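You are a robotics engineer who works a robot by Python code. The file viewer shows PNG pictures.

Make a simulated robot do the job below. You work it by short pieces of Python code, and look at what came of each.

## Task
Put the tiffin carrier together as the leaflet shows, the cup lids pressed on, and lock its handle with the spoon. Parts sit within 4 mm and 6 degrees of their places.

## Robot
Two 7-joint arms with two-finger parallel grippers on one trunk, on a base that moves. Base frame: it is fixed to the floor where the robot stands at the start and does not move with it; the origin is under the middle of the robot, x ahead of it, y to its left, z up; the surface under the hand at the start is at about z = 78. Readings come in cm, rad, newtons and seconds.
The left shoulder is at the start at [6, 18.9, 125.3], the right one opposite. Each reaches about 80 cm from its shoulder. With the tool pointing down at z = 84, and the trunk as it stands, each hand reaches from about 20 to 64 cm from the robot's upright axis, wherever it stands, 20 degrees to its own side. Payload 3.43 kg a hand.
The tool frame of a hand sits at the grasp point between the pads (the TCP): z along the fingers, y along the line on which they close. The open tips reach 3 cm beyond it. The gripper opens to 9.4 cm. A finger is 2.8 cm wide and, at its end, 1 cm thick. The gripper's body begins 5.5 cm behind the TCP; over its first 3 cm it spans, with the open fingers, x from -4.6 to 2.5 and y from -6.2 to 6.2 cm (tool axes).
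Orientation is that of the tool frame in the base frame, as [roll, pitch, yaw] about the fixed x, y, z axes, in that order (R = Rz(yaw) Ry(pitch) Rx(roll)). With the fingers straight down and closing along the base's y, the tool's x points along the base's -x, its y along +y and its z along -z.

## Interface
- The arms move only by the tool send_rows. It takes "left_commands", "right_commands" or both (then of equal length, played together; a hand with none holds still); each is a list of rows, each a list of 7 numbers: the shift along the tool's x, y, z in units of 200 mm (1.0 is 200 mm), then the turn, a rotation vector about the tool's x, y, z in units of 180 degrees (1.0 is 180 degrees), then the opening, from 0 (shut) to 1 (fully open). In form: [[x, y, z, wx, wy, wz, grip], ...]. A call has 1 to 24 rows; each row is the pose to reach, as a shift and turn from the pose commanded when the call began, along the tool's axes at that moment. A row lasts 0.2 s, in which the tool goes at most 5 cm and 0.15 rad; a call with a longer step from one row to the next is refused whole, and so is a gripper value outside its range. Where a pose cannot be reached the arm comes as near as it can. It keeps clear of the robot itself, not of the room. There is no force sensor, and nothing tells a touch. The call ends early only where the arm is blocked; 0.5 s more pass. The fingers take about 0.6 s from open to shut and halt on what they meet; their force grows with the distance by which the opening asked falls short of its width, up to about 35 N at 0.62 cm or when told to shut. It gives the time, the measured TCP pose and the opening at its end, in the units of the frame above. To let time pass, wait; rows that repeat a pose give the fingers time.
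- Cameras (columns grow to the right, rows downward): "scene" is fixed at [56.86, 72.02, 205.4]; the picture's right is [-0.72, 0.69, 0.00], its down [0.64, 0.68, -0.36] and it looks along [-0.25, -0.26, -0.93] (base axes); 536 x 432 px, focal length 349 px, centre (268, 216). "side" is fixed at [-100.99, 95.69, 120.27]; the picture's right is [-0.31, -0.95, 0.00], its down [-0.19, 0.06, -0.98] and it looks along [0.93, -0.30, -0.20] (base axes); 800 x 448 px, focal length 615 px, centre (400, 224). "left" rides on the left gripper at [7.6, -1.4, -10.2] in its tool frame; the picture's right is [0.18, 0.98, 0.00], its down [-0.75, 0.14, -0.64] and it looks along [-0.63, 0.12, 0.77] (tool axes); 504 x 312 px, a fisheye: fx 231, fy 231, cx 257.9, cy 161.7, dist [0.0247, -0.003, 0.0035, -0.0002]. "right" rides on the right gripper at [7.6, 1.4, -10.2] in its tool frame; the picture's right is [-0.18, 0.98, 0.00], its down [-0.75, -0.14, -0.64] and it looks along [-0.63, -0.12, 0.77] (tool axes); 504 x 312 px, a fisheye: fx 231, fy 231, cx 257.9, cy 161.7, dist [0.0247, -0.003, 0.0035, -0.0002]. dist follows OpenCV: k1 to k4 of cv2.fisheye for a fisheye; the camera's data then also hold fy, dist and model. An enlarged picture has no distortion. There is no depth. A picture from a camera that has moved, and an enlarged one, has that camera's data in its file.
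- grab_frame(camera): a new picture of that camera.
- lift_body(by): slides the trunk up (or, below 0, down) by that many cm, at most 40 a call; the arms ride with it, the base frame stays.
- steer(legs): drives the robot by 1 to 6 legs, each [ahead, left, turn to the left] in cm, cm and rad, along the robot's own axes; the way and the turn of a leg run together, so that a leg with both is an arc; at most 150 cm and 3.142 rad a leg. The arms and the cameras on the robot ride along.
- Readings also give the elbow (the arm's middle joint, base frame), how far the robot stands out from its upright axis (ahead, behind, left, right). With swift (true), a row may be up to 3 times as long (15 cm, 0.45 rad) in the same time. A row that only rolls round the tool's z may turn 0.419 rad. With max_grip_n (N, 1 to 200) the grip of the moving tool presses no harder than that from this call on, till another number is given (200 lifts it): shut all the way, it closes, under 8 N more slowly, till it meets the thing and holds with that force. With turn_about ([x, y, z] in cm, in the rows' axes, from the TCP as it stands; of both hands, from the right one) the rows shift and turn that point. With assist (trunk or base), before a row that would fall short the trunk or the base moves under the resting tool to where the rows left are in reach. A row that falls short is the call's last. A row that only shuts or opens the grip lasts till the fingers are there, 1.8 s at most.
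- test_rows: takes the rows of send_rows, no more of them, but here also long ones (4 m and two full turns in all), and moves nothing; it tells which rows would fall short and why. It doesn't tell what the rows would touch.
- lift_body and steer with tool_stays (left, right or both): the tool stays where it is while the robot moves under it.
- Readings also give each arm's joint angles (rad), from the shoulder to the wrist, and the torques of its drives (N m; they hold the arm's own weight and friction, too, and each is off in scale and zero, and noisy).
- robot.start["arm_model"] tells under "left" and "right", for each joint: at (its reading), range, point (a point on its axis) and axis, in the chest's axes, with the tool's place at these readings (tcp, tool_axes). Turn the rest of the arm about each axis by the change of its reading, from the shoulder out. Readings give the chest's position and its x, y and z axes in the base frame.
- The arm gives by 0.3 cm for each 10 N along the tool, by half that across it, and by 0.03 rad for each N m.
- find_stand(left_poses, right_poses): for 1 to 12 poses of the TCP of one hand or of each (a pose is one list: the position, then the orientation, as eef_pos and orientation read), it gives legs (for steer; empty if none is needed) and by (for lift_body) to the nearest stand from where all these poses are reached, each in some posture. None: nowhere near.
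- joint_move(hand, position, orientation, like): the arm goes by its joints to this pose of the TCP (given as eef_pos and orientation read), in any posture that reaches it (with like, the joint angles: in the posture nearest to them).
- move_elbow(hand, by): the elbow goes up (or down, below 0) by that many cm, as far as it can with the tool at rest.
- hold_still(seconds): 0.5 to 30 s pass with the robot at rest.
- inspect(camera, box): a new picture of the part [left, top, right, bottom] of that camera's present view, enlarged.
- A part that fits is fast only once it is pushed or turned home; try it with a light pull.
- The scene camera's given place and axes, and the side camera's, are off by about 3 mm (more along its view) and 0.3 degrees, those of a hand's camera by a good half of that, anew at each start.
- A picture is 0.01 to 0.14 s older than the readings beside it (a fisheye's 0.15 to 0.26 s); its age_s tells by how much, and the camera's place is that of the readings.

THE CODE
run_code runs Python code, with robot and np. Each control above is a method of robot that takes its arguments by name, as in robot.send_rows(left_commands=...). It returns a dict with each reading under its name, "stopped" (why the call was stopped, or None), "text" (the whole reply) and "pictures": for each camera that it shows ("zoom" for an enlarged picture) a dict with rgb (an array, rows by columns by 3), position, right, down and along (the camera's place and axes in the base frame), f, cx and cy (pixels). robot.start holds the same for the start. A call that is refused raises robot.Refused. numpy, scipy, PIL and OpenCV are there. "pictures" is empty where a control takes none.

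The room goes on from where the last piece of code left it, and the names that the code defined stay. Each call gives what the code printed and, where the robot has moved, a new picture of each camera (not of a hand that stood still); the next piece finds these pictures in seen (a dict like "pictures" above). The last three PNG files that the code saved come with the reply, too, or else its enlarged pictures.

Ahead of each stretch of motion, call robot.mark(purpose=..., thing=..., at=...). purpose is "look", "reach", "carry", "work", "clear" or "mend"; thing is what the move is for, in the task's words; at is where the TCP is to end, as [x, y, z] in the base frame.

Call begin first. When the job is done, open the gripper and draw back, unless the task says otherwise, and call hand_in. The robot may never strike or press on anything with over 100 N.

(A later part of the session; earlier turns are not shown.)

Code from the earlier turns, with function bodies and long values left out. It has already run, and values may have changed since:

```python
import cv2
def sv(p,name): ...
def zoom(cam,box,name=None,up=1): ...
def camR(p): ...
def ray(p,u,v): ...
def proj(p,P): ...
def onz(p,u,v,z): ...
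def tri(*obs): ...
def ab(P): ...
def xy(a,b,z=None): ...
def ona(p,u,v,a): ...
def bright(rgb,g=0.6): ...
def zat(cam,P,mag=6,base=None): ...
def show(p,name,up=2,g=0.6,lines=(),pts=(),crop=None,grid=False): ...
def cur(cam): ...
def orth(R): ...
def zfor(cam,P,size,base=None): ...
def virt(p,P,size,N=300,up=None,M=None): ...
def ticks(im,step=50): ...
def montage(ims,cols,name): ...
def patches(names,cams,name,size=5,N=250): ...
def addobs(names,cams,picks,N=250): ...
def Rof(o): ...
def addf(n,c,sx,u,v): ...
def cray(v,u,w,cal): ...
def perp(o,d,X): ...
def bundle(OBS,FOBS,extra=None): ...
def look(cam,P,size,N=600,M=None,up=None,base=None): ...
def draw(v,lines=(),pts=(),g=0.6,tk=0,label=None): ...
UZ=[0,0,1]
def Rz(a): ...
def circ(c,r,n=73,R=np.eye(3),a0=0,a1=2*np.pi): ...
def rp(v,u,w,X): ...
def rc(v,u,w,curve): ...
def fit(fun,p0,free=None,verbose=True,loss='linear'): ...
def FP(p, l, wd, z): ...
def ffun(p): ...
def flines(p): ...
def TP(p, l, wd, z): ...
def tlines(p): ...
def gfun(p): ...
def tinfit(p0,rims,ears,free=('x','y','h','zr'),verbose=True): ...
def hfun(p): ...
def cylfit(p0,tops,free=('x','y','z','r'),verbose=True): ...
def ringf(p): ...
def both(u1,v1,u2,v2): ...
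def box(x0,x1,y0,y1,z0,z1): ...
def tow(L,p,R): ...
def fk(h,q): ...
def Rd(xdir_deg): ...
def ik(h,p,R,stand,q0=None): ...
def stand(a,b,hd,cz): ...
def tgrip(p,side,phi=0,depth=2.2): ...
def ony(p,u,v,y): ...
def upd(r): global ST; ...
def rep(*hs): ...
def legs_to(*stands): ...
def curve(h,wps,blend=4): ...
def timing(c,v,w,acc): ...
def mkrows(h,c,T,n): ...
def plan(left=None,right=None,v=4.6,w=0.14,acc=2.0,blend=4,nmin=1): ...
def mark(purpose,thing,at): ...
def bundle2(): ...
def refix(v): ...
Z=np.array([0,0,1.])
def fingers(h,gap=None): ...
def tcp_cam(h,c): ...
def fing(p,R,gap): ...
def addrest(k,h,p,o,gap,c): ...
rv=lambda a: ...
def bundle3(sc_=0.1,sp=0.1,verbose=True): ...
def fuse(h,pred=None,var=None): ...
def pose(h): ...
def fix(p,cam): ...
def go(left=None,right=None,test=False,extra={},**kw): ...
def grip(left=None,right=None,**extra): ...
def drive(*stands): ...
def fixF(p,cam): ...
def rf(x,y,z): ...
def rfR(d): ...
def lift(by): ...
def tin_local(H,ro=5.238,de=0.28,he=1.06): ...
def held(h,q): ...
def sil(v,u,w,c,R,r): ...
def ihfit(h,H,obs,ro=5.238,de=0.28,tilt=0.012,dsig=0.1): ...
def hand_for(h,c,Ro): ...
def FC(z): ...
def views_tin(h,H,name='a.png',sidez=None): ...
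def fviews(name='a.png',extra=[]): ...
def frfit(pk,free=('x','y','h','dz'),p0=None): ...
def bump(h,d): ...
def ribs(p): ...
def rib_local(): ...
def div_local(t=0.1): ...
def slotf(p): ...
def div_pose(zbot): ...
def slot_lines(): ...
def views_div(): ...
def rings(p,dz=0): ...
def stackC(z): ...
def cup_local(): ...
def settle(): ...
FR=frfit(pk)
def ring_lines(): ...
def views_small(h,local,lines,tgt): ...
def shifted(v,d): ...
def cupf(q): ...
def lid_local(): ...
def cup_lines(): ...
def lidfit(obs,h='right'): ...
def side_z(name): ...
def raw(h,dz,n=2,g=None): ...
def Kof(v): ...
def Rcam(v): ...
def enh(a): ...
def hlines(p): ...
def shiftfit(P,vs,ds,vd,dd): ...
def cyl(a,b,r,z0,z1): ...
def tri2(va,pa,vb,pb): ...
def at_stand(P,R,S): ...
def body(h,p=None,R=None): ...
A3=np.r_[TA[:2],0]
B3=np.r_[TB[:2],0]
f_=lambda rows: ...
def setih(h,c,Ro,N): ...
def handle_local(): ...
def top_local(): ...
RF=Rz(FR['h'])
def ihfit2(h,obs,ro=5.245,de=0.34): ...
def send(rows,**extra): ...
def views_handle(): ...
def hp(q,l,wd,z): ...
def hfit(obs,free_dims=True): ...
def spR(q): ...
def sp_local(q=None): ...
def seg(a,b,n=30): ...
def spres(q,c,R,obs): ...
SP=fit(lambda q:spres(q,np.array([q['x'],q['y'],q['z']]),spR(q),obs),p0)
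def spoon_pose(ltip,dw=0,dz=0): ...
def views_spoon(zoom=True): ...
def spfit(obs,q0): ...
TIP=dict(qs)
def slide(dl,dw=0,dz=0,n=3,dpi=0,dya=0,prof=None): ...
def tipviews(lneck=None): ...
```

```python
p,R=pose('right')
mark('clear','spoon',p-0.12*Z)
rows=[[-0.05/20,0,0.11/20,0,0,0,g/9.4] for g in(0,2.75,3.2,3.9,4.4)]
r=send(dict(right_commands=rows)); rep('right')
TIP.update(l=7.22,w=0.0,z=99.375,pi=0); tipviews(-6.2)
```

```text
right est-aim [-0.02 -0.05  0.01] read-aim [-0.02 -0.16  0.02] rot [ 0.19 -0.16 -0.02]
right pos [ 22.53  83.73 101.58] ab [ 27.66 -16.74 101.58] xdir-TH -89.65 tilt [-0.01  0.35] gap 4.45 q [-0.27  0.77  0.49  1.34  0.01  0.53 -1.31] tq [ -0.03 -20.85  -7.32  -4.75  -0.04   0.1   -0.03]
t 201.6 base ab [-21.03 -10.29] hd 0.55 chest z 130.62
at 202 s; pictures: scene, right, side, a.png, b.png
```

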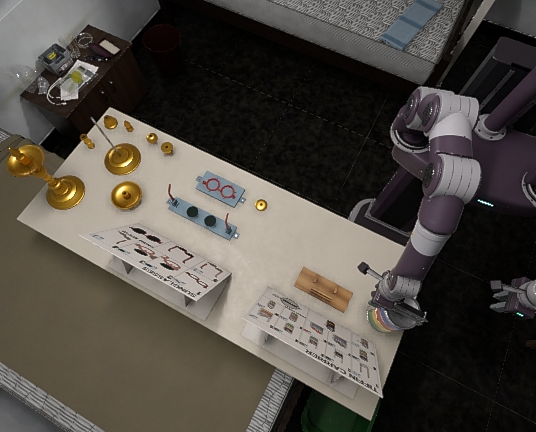

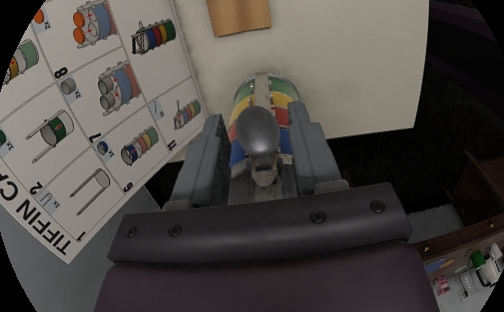

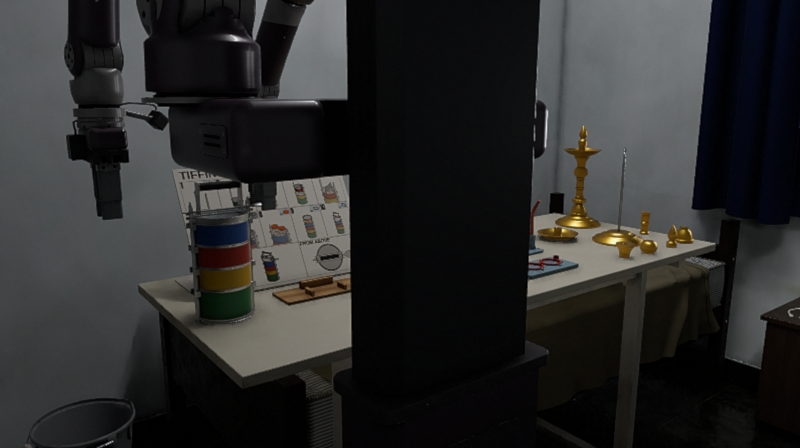

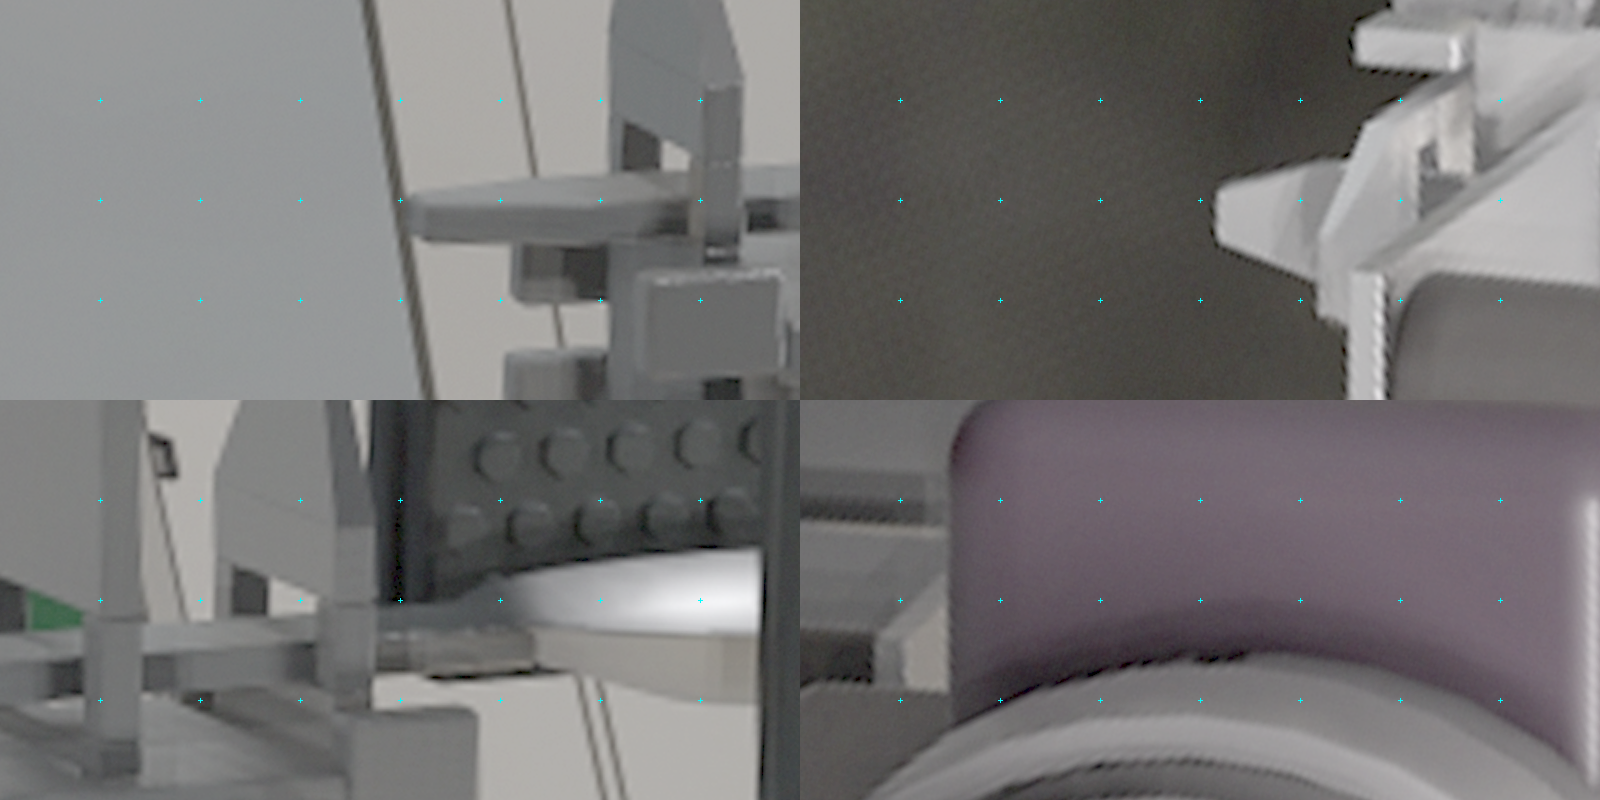

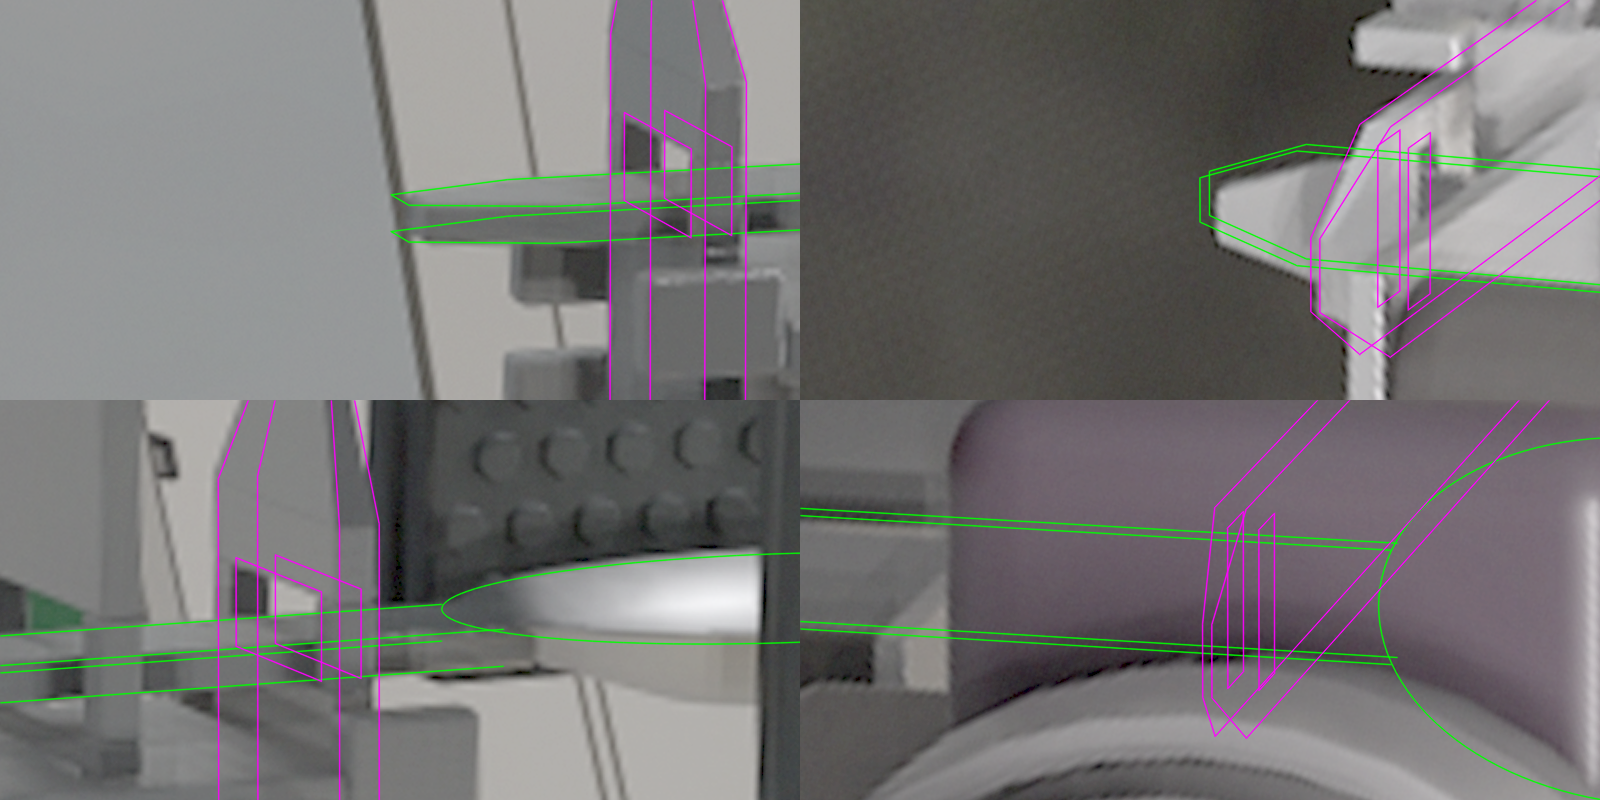

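```python
p,R=pose('right'); Pe=xy(15,-34,110)
mark('clear','spoon',Pe)
r=go(right=[(p+6.5*Z-0.6*B3,R,5.0),(Pe,R,8.0)],v=4.0,acc=1.2,blend=2.5); rep()
v1=look('side',FP(FR,-1.5,0,91.5),30,1100,M=1100,up=UZ); v2=look('scene',FP(FR,-1.5,0,100),22,900,M=700,up=A3)
montage([draw(v1,g=0.5)],1,'a.png')
Ls=tow(sp_local(),FP(FR,7.22-SP['Lt'],0,99.38),RF)
montage([draw(v2),draw(v2,Ls+tow(handle_local(),FP(FR,0,0,98.52),RF)+[circ(FP(FR,0,0,98.5),5.245)])],2,'b.png')
s0=robot.start['pictures']['scene']['rgb']; s1=cur('scene')['rgb']
montage([cv2.resize(s0,None,fx=1.7,fy=1.7,interpolation=cv2.INTER_CUBIC),cv2.resize(s1,None,fx=1.7,fy=1.7,interpolation=cv2.INTER_CUBIC)],2,'c.png')
```

```text
right rows 11 est-aim [ 0.   -0.03  0.04] read-aim [ 0.03 -0.09  0.11] rot [ 0.12 -0.06  0.07]
left pos [ -0.13 108.65 105.33] ab [ 14.01  14.05 105.33] xdir-TH -89.98 tilt [-0.04 -0.19] gap 2.4 q [0.17 0.3  0.7  1.9  0.01 0.24 1.38] tq [  0.28 -10.32  -7.16  -2.13   0.01   0.    -0.15]
right pos [ 15.94  63.32 110.04] ab [ 14.99 -34.03 110.04] xdir-TH -89.58 tilt [0.05 0.47] gap 8.05 q [ 0.18  0.18  0.64  1.94  0.02  0.38 -1.77] tq [ -0.12 -12.41  -5.96  -4.1   -0.07   0.11  -0.03]
t 204.8 base ab [-21.03 -10.29] hd 0.55 chest z 130.64
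at 205 s; pictures: scene, right, side, a.png, b.png, c.png
```

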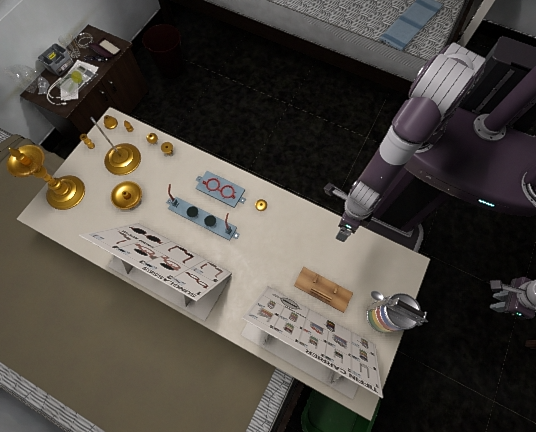

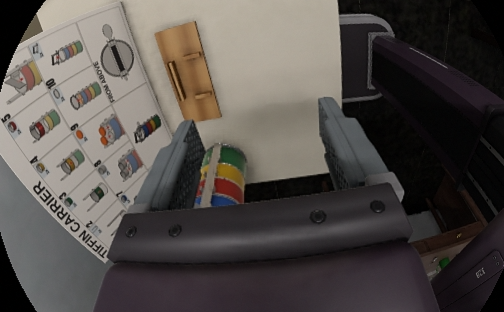

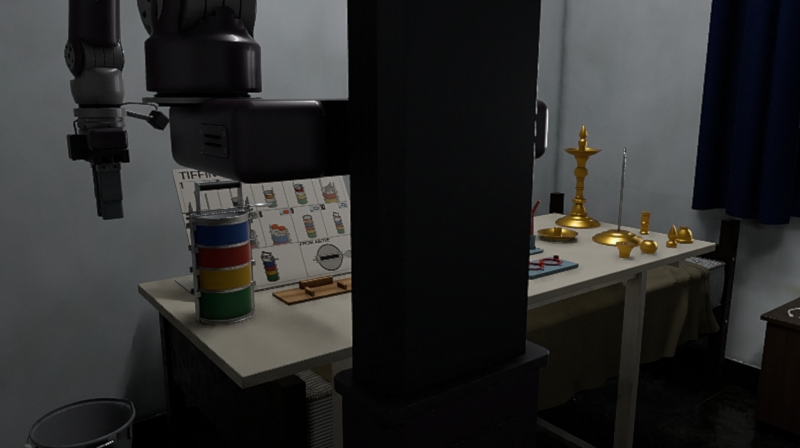

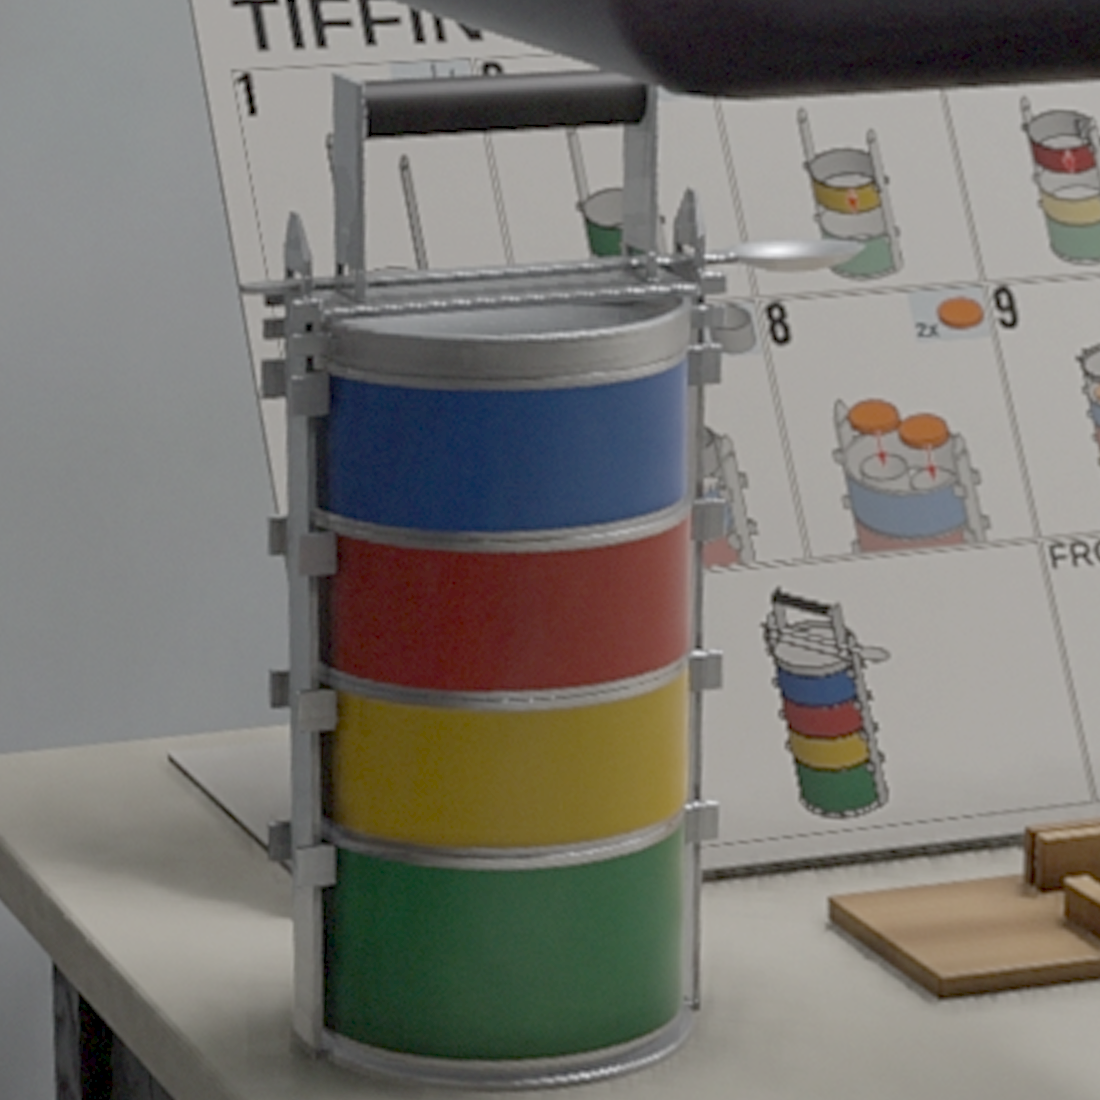

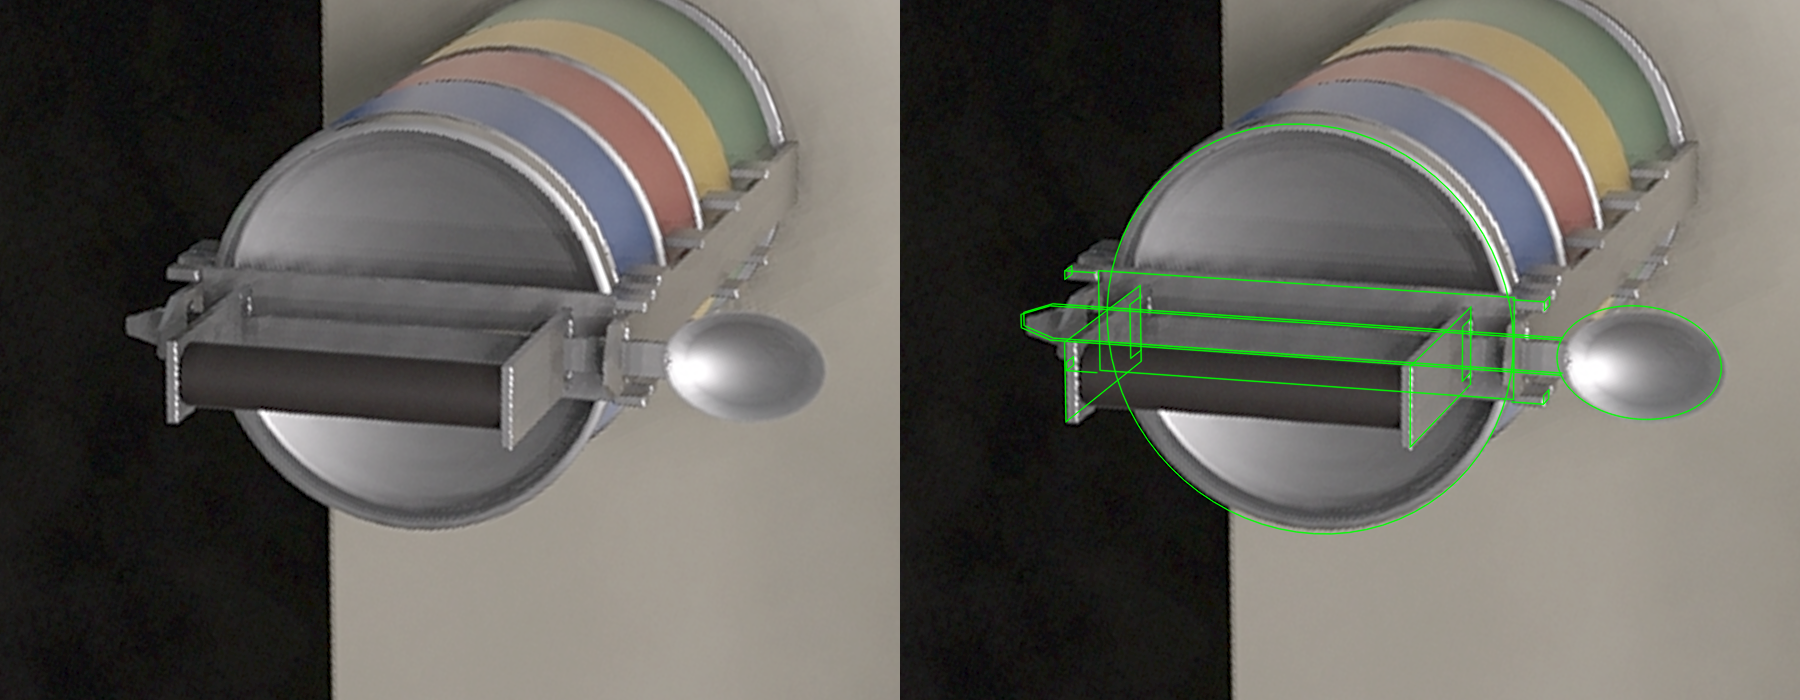

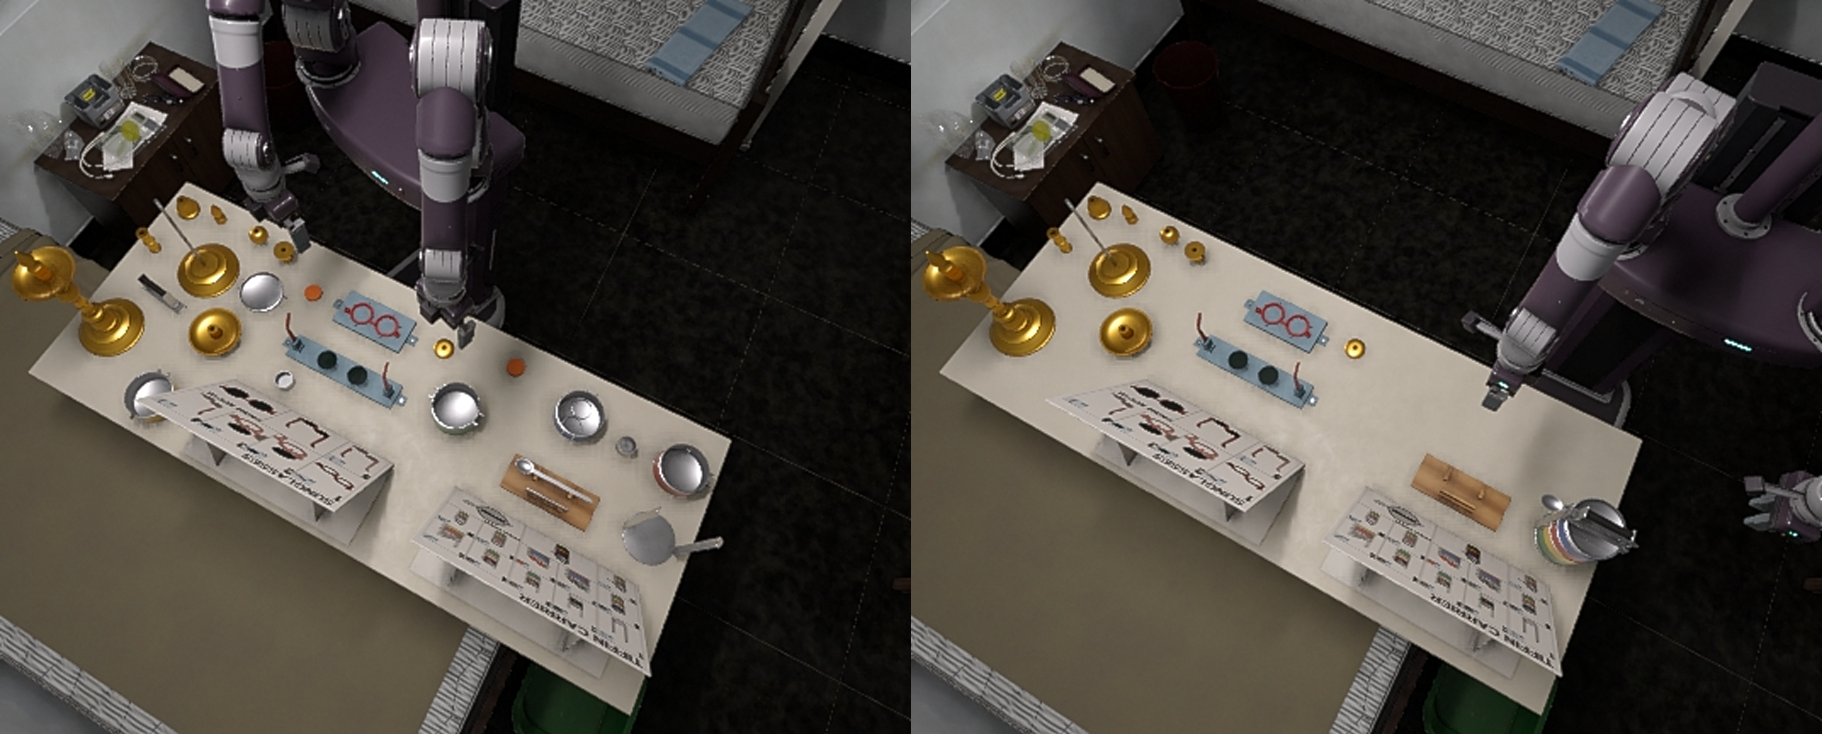

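Request:
hand_in()

```text
Handed in.
```

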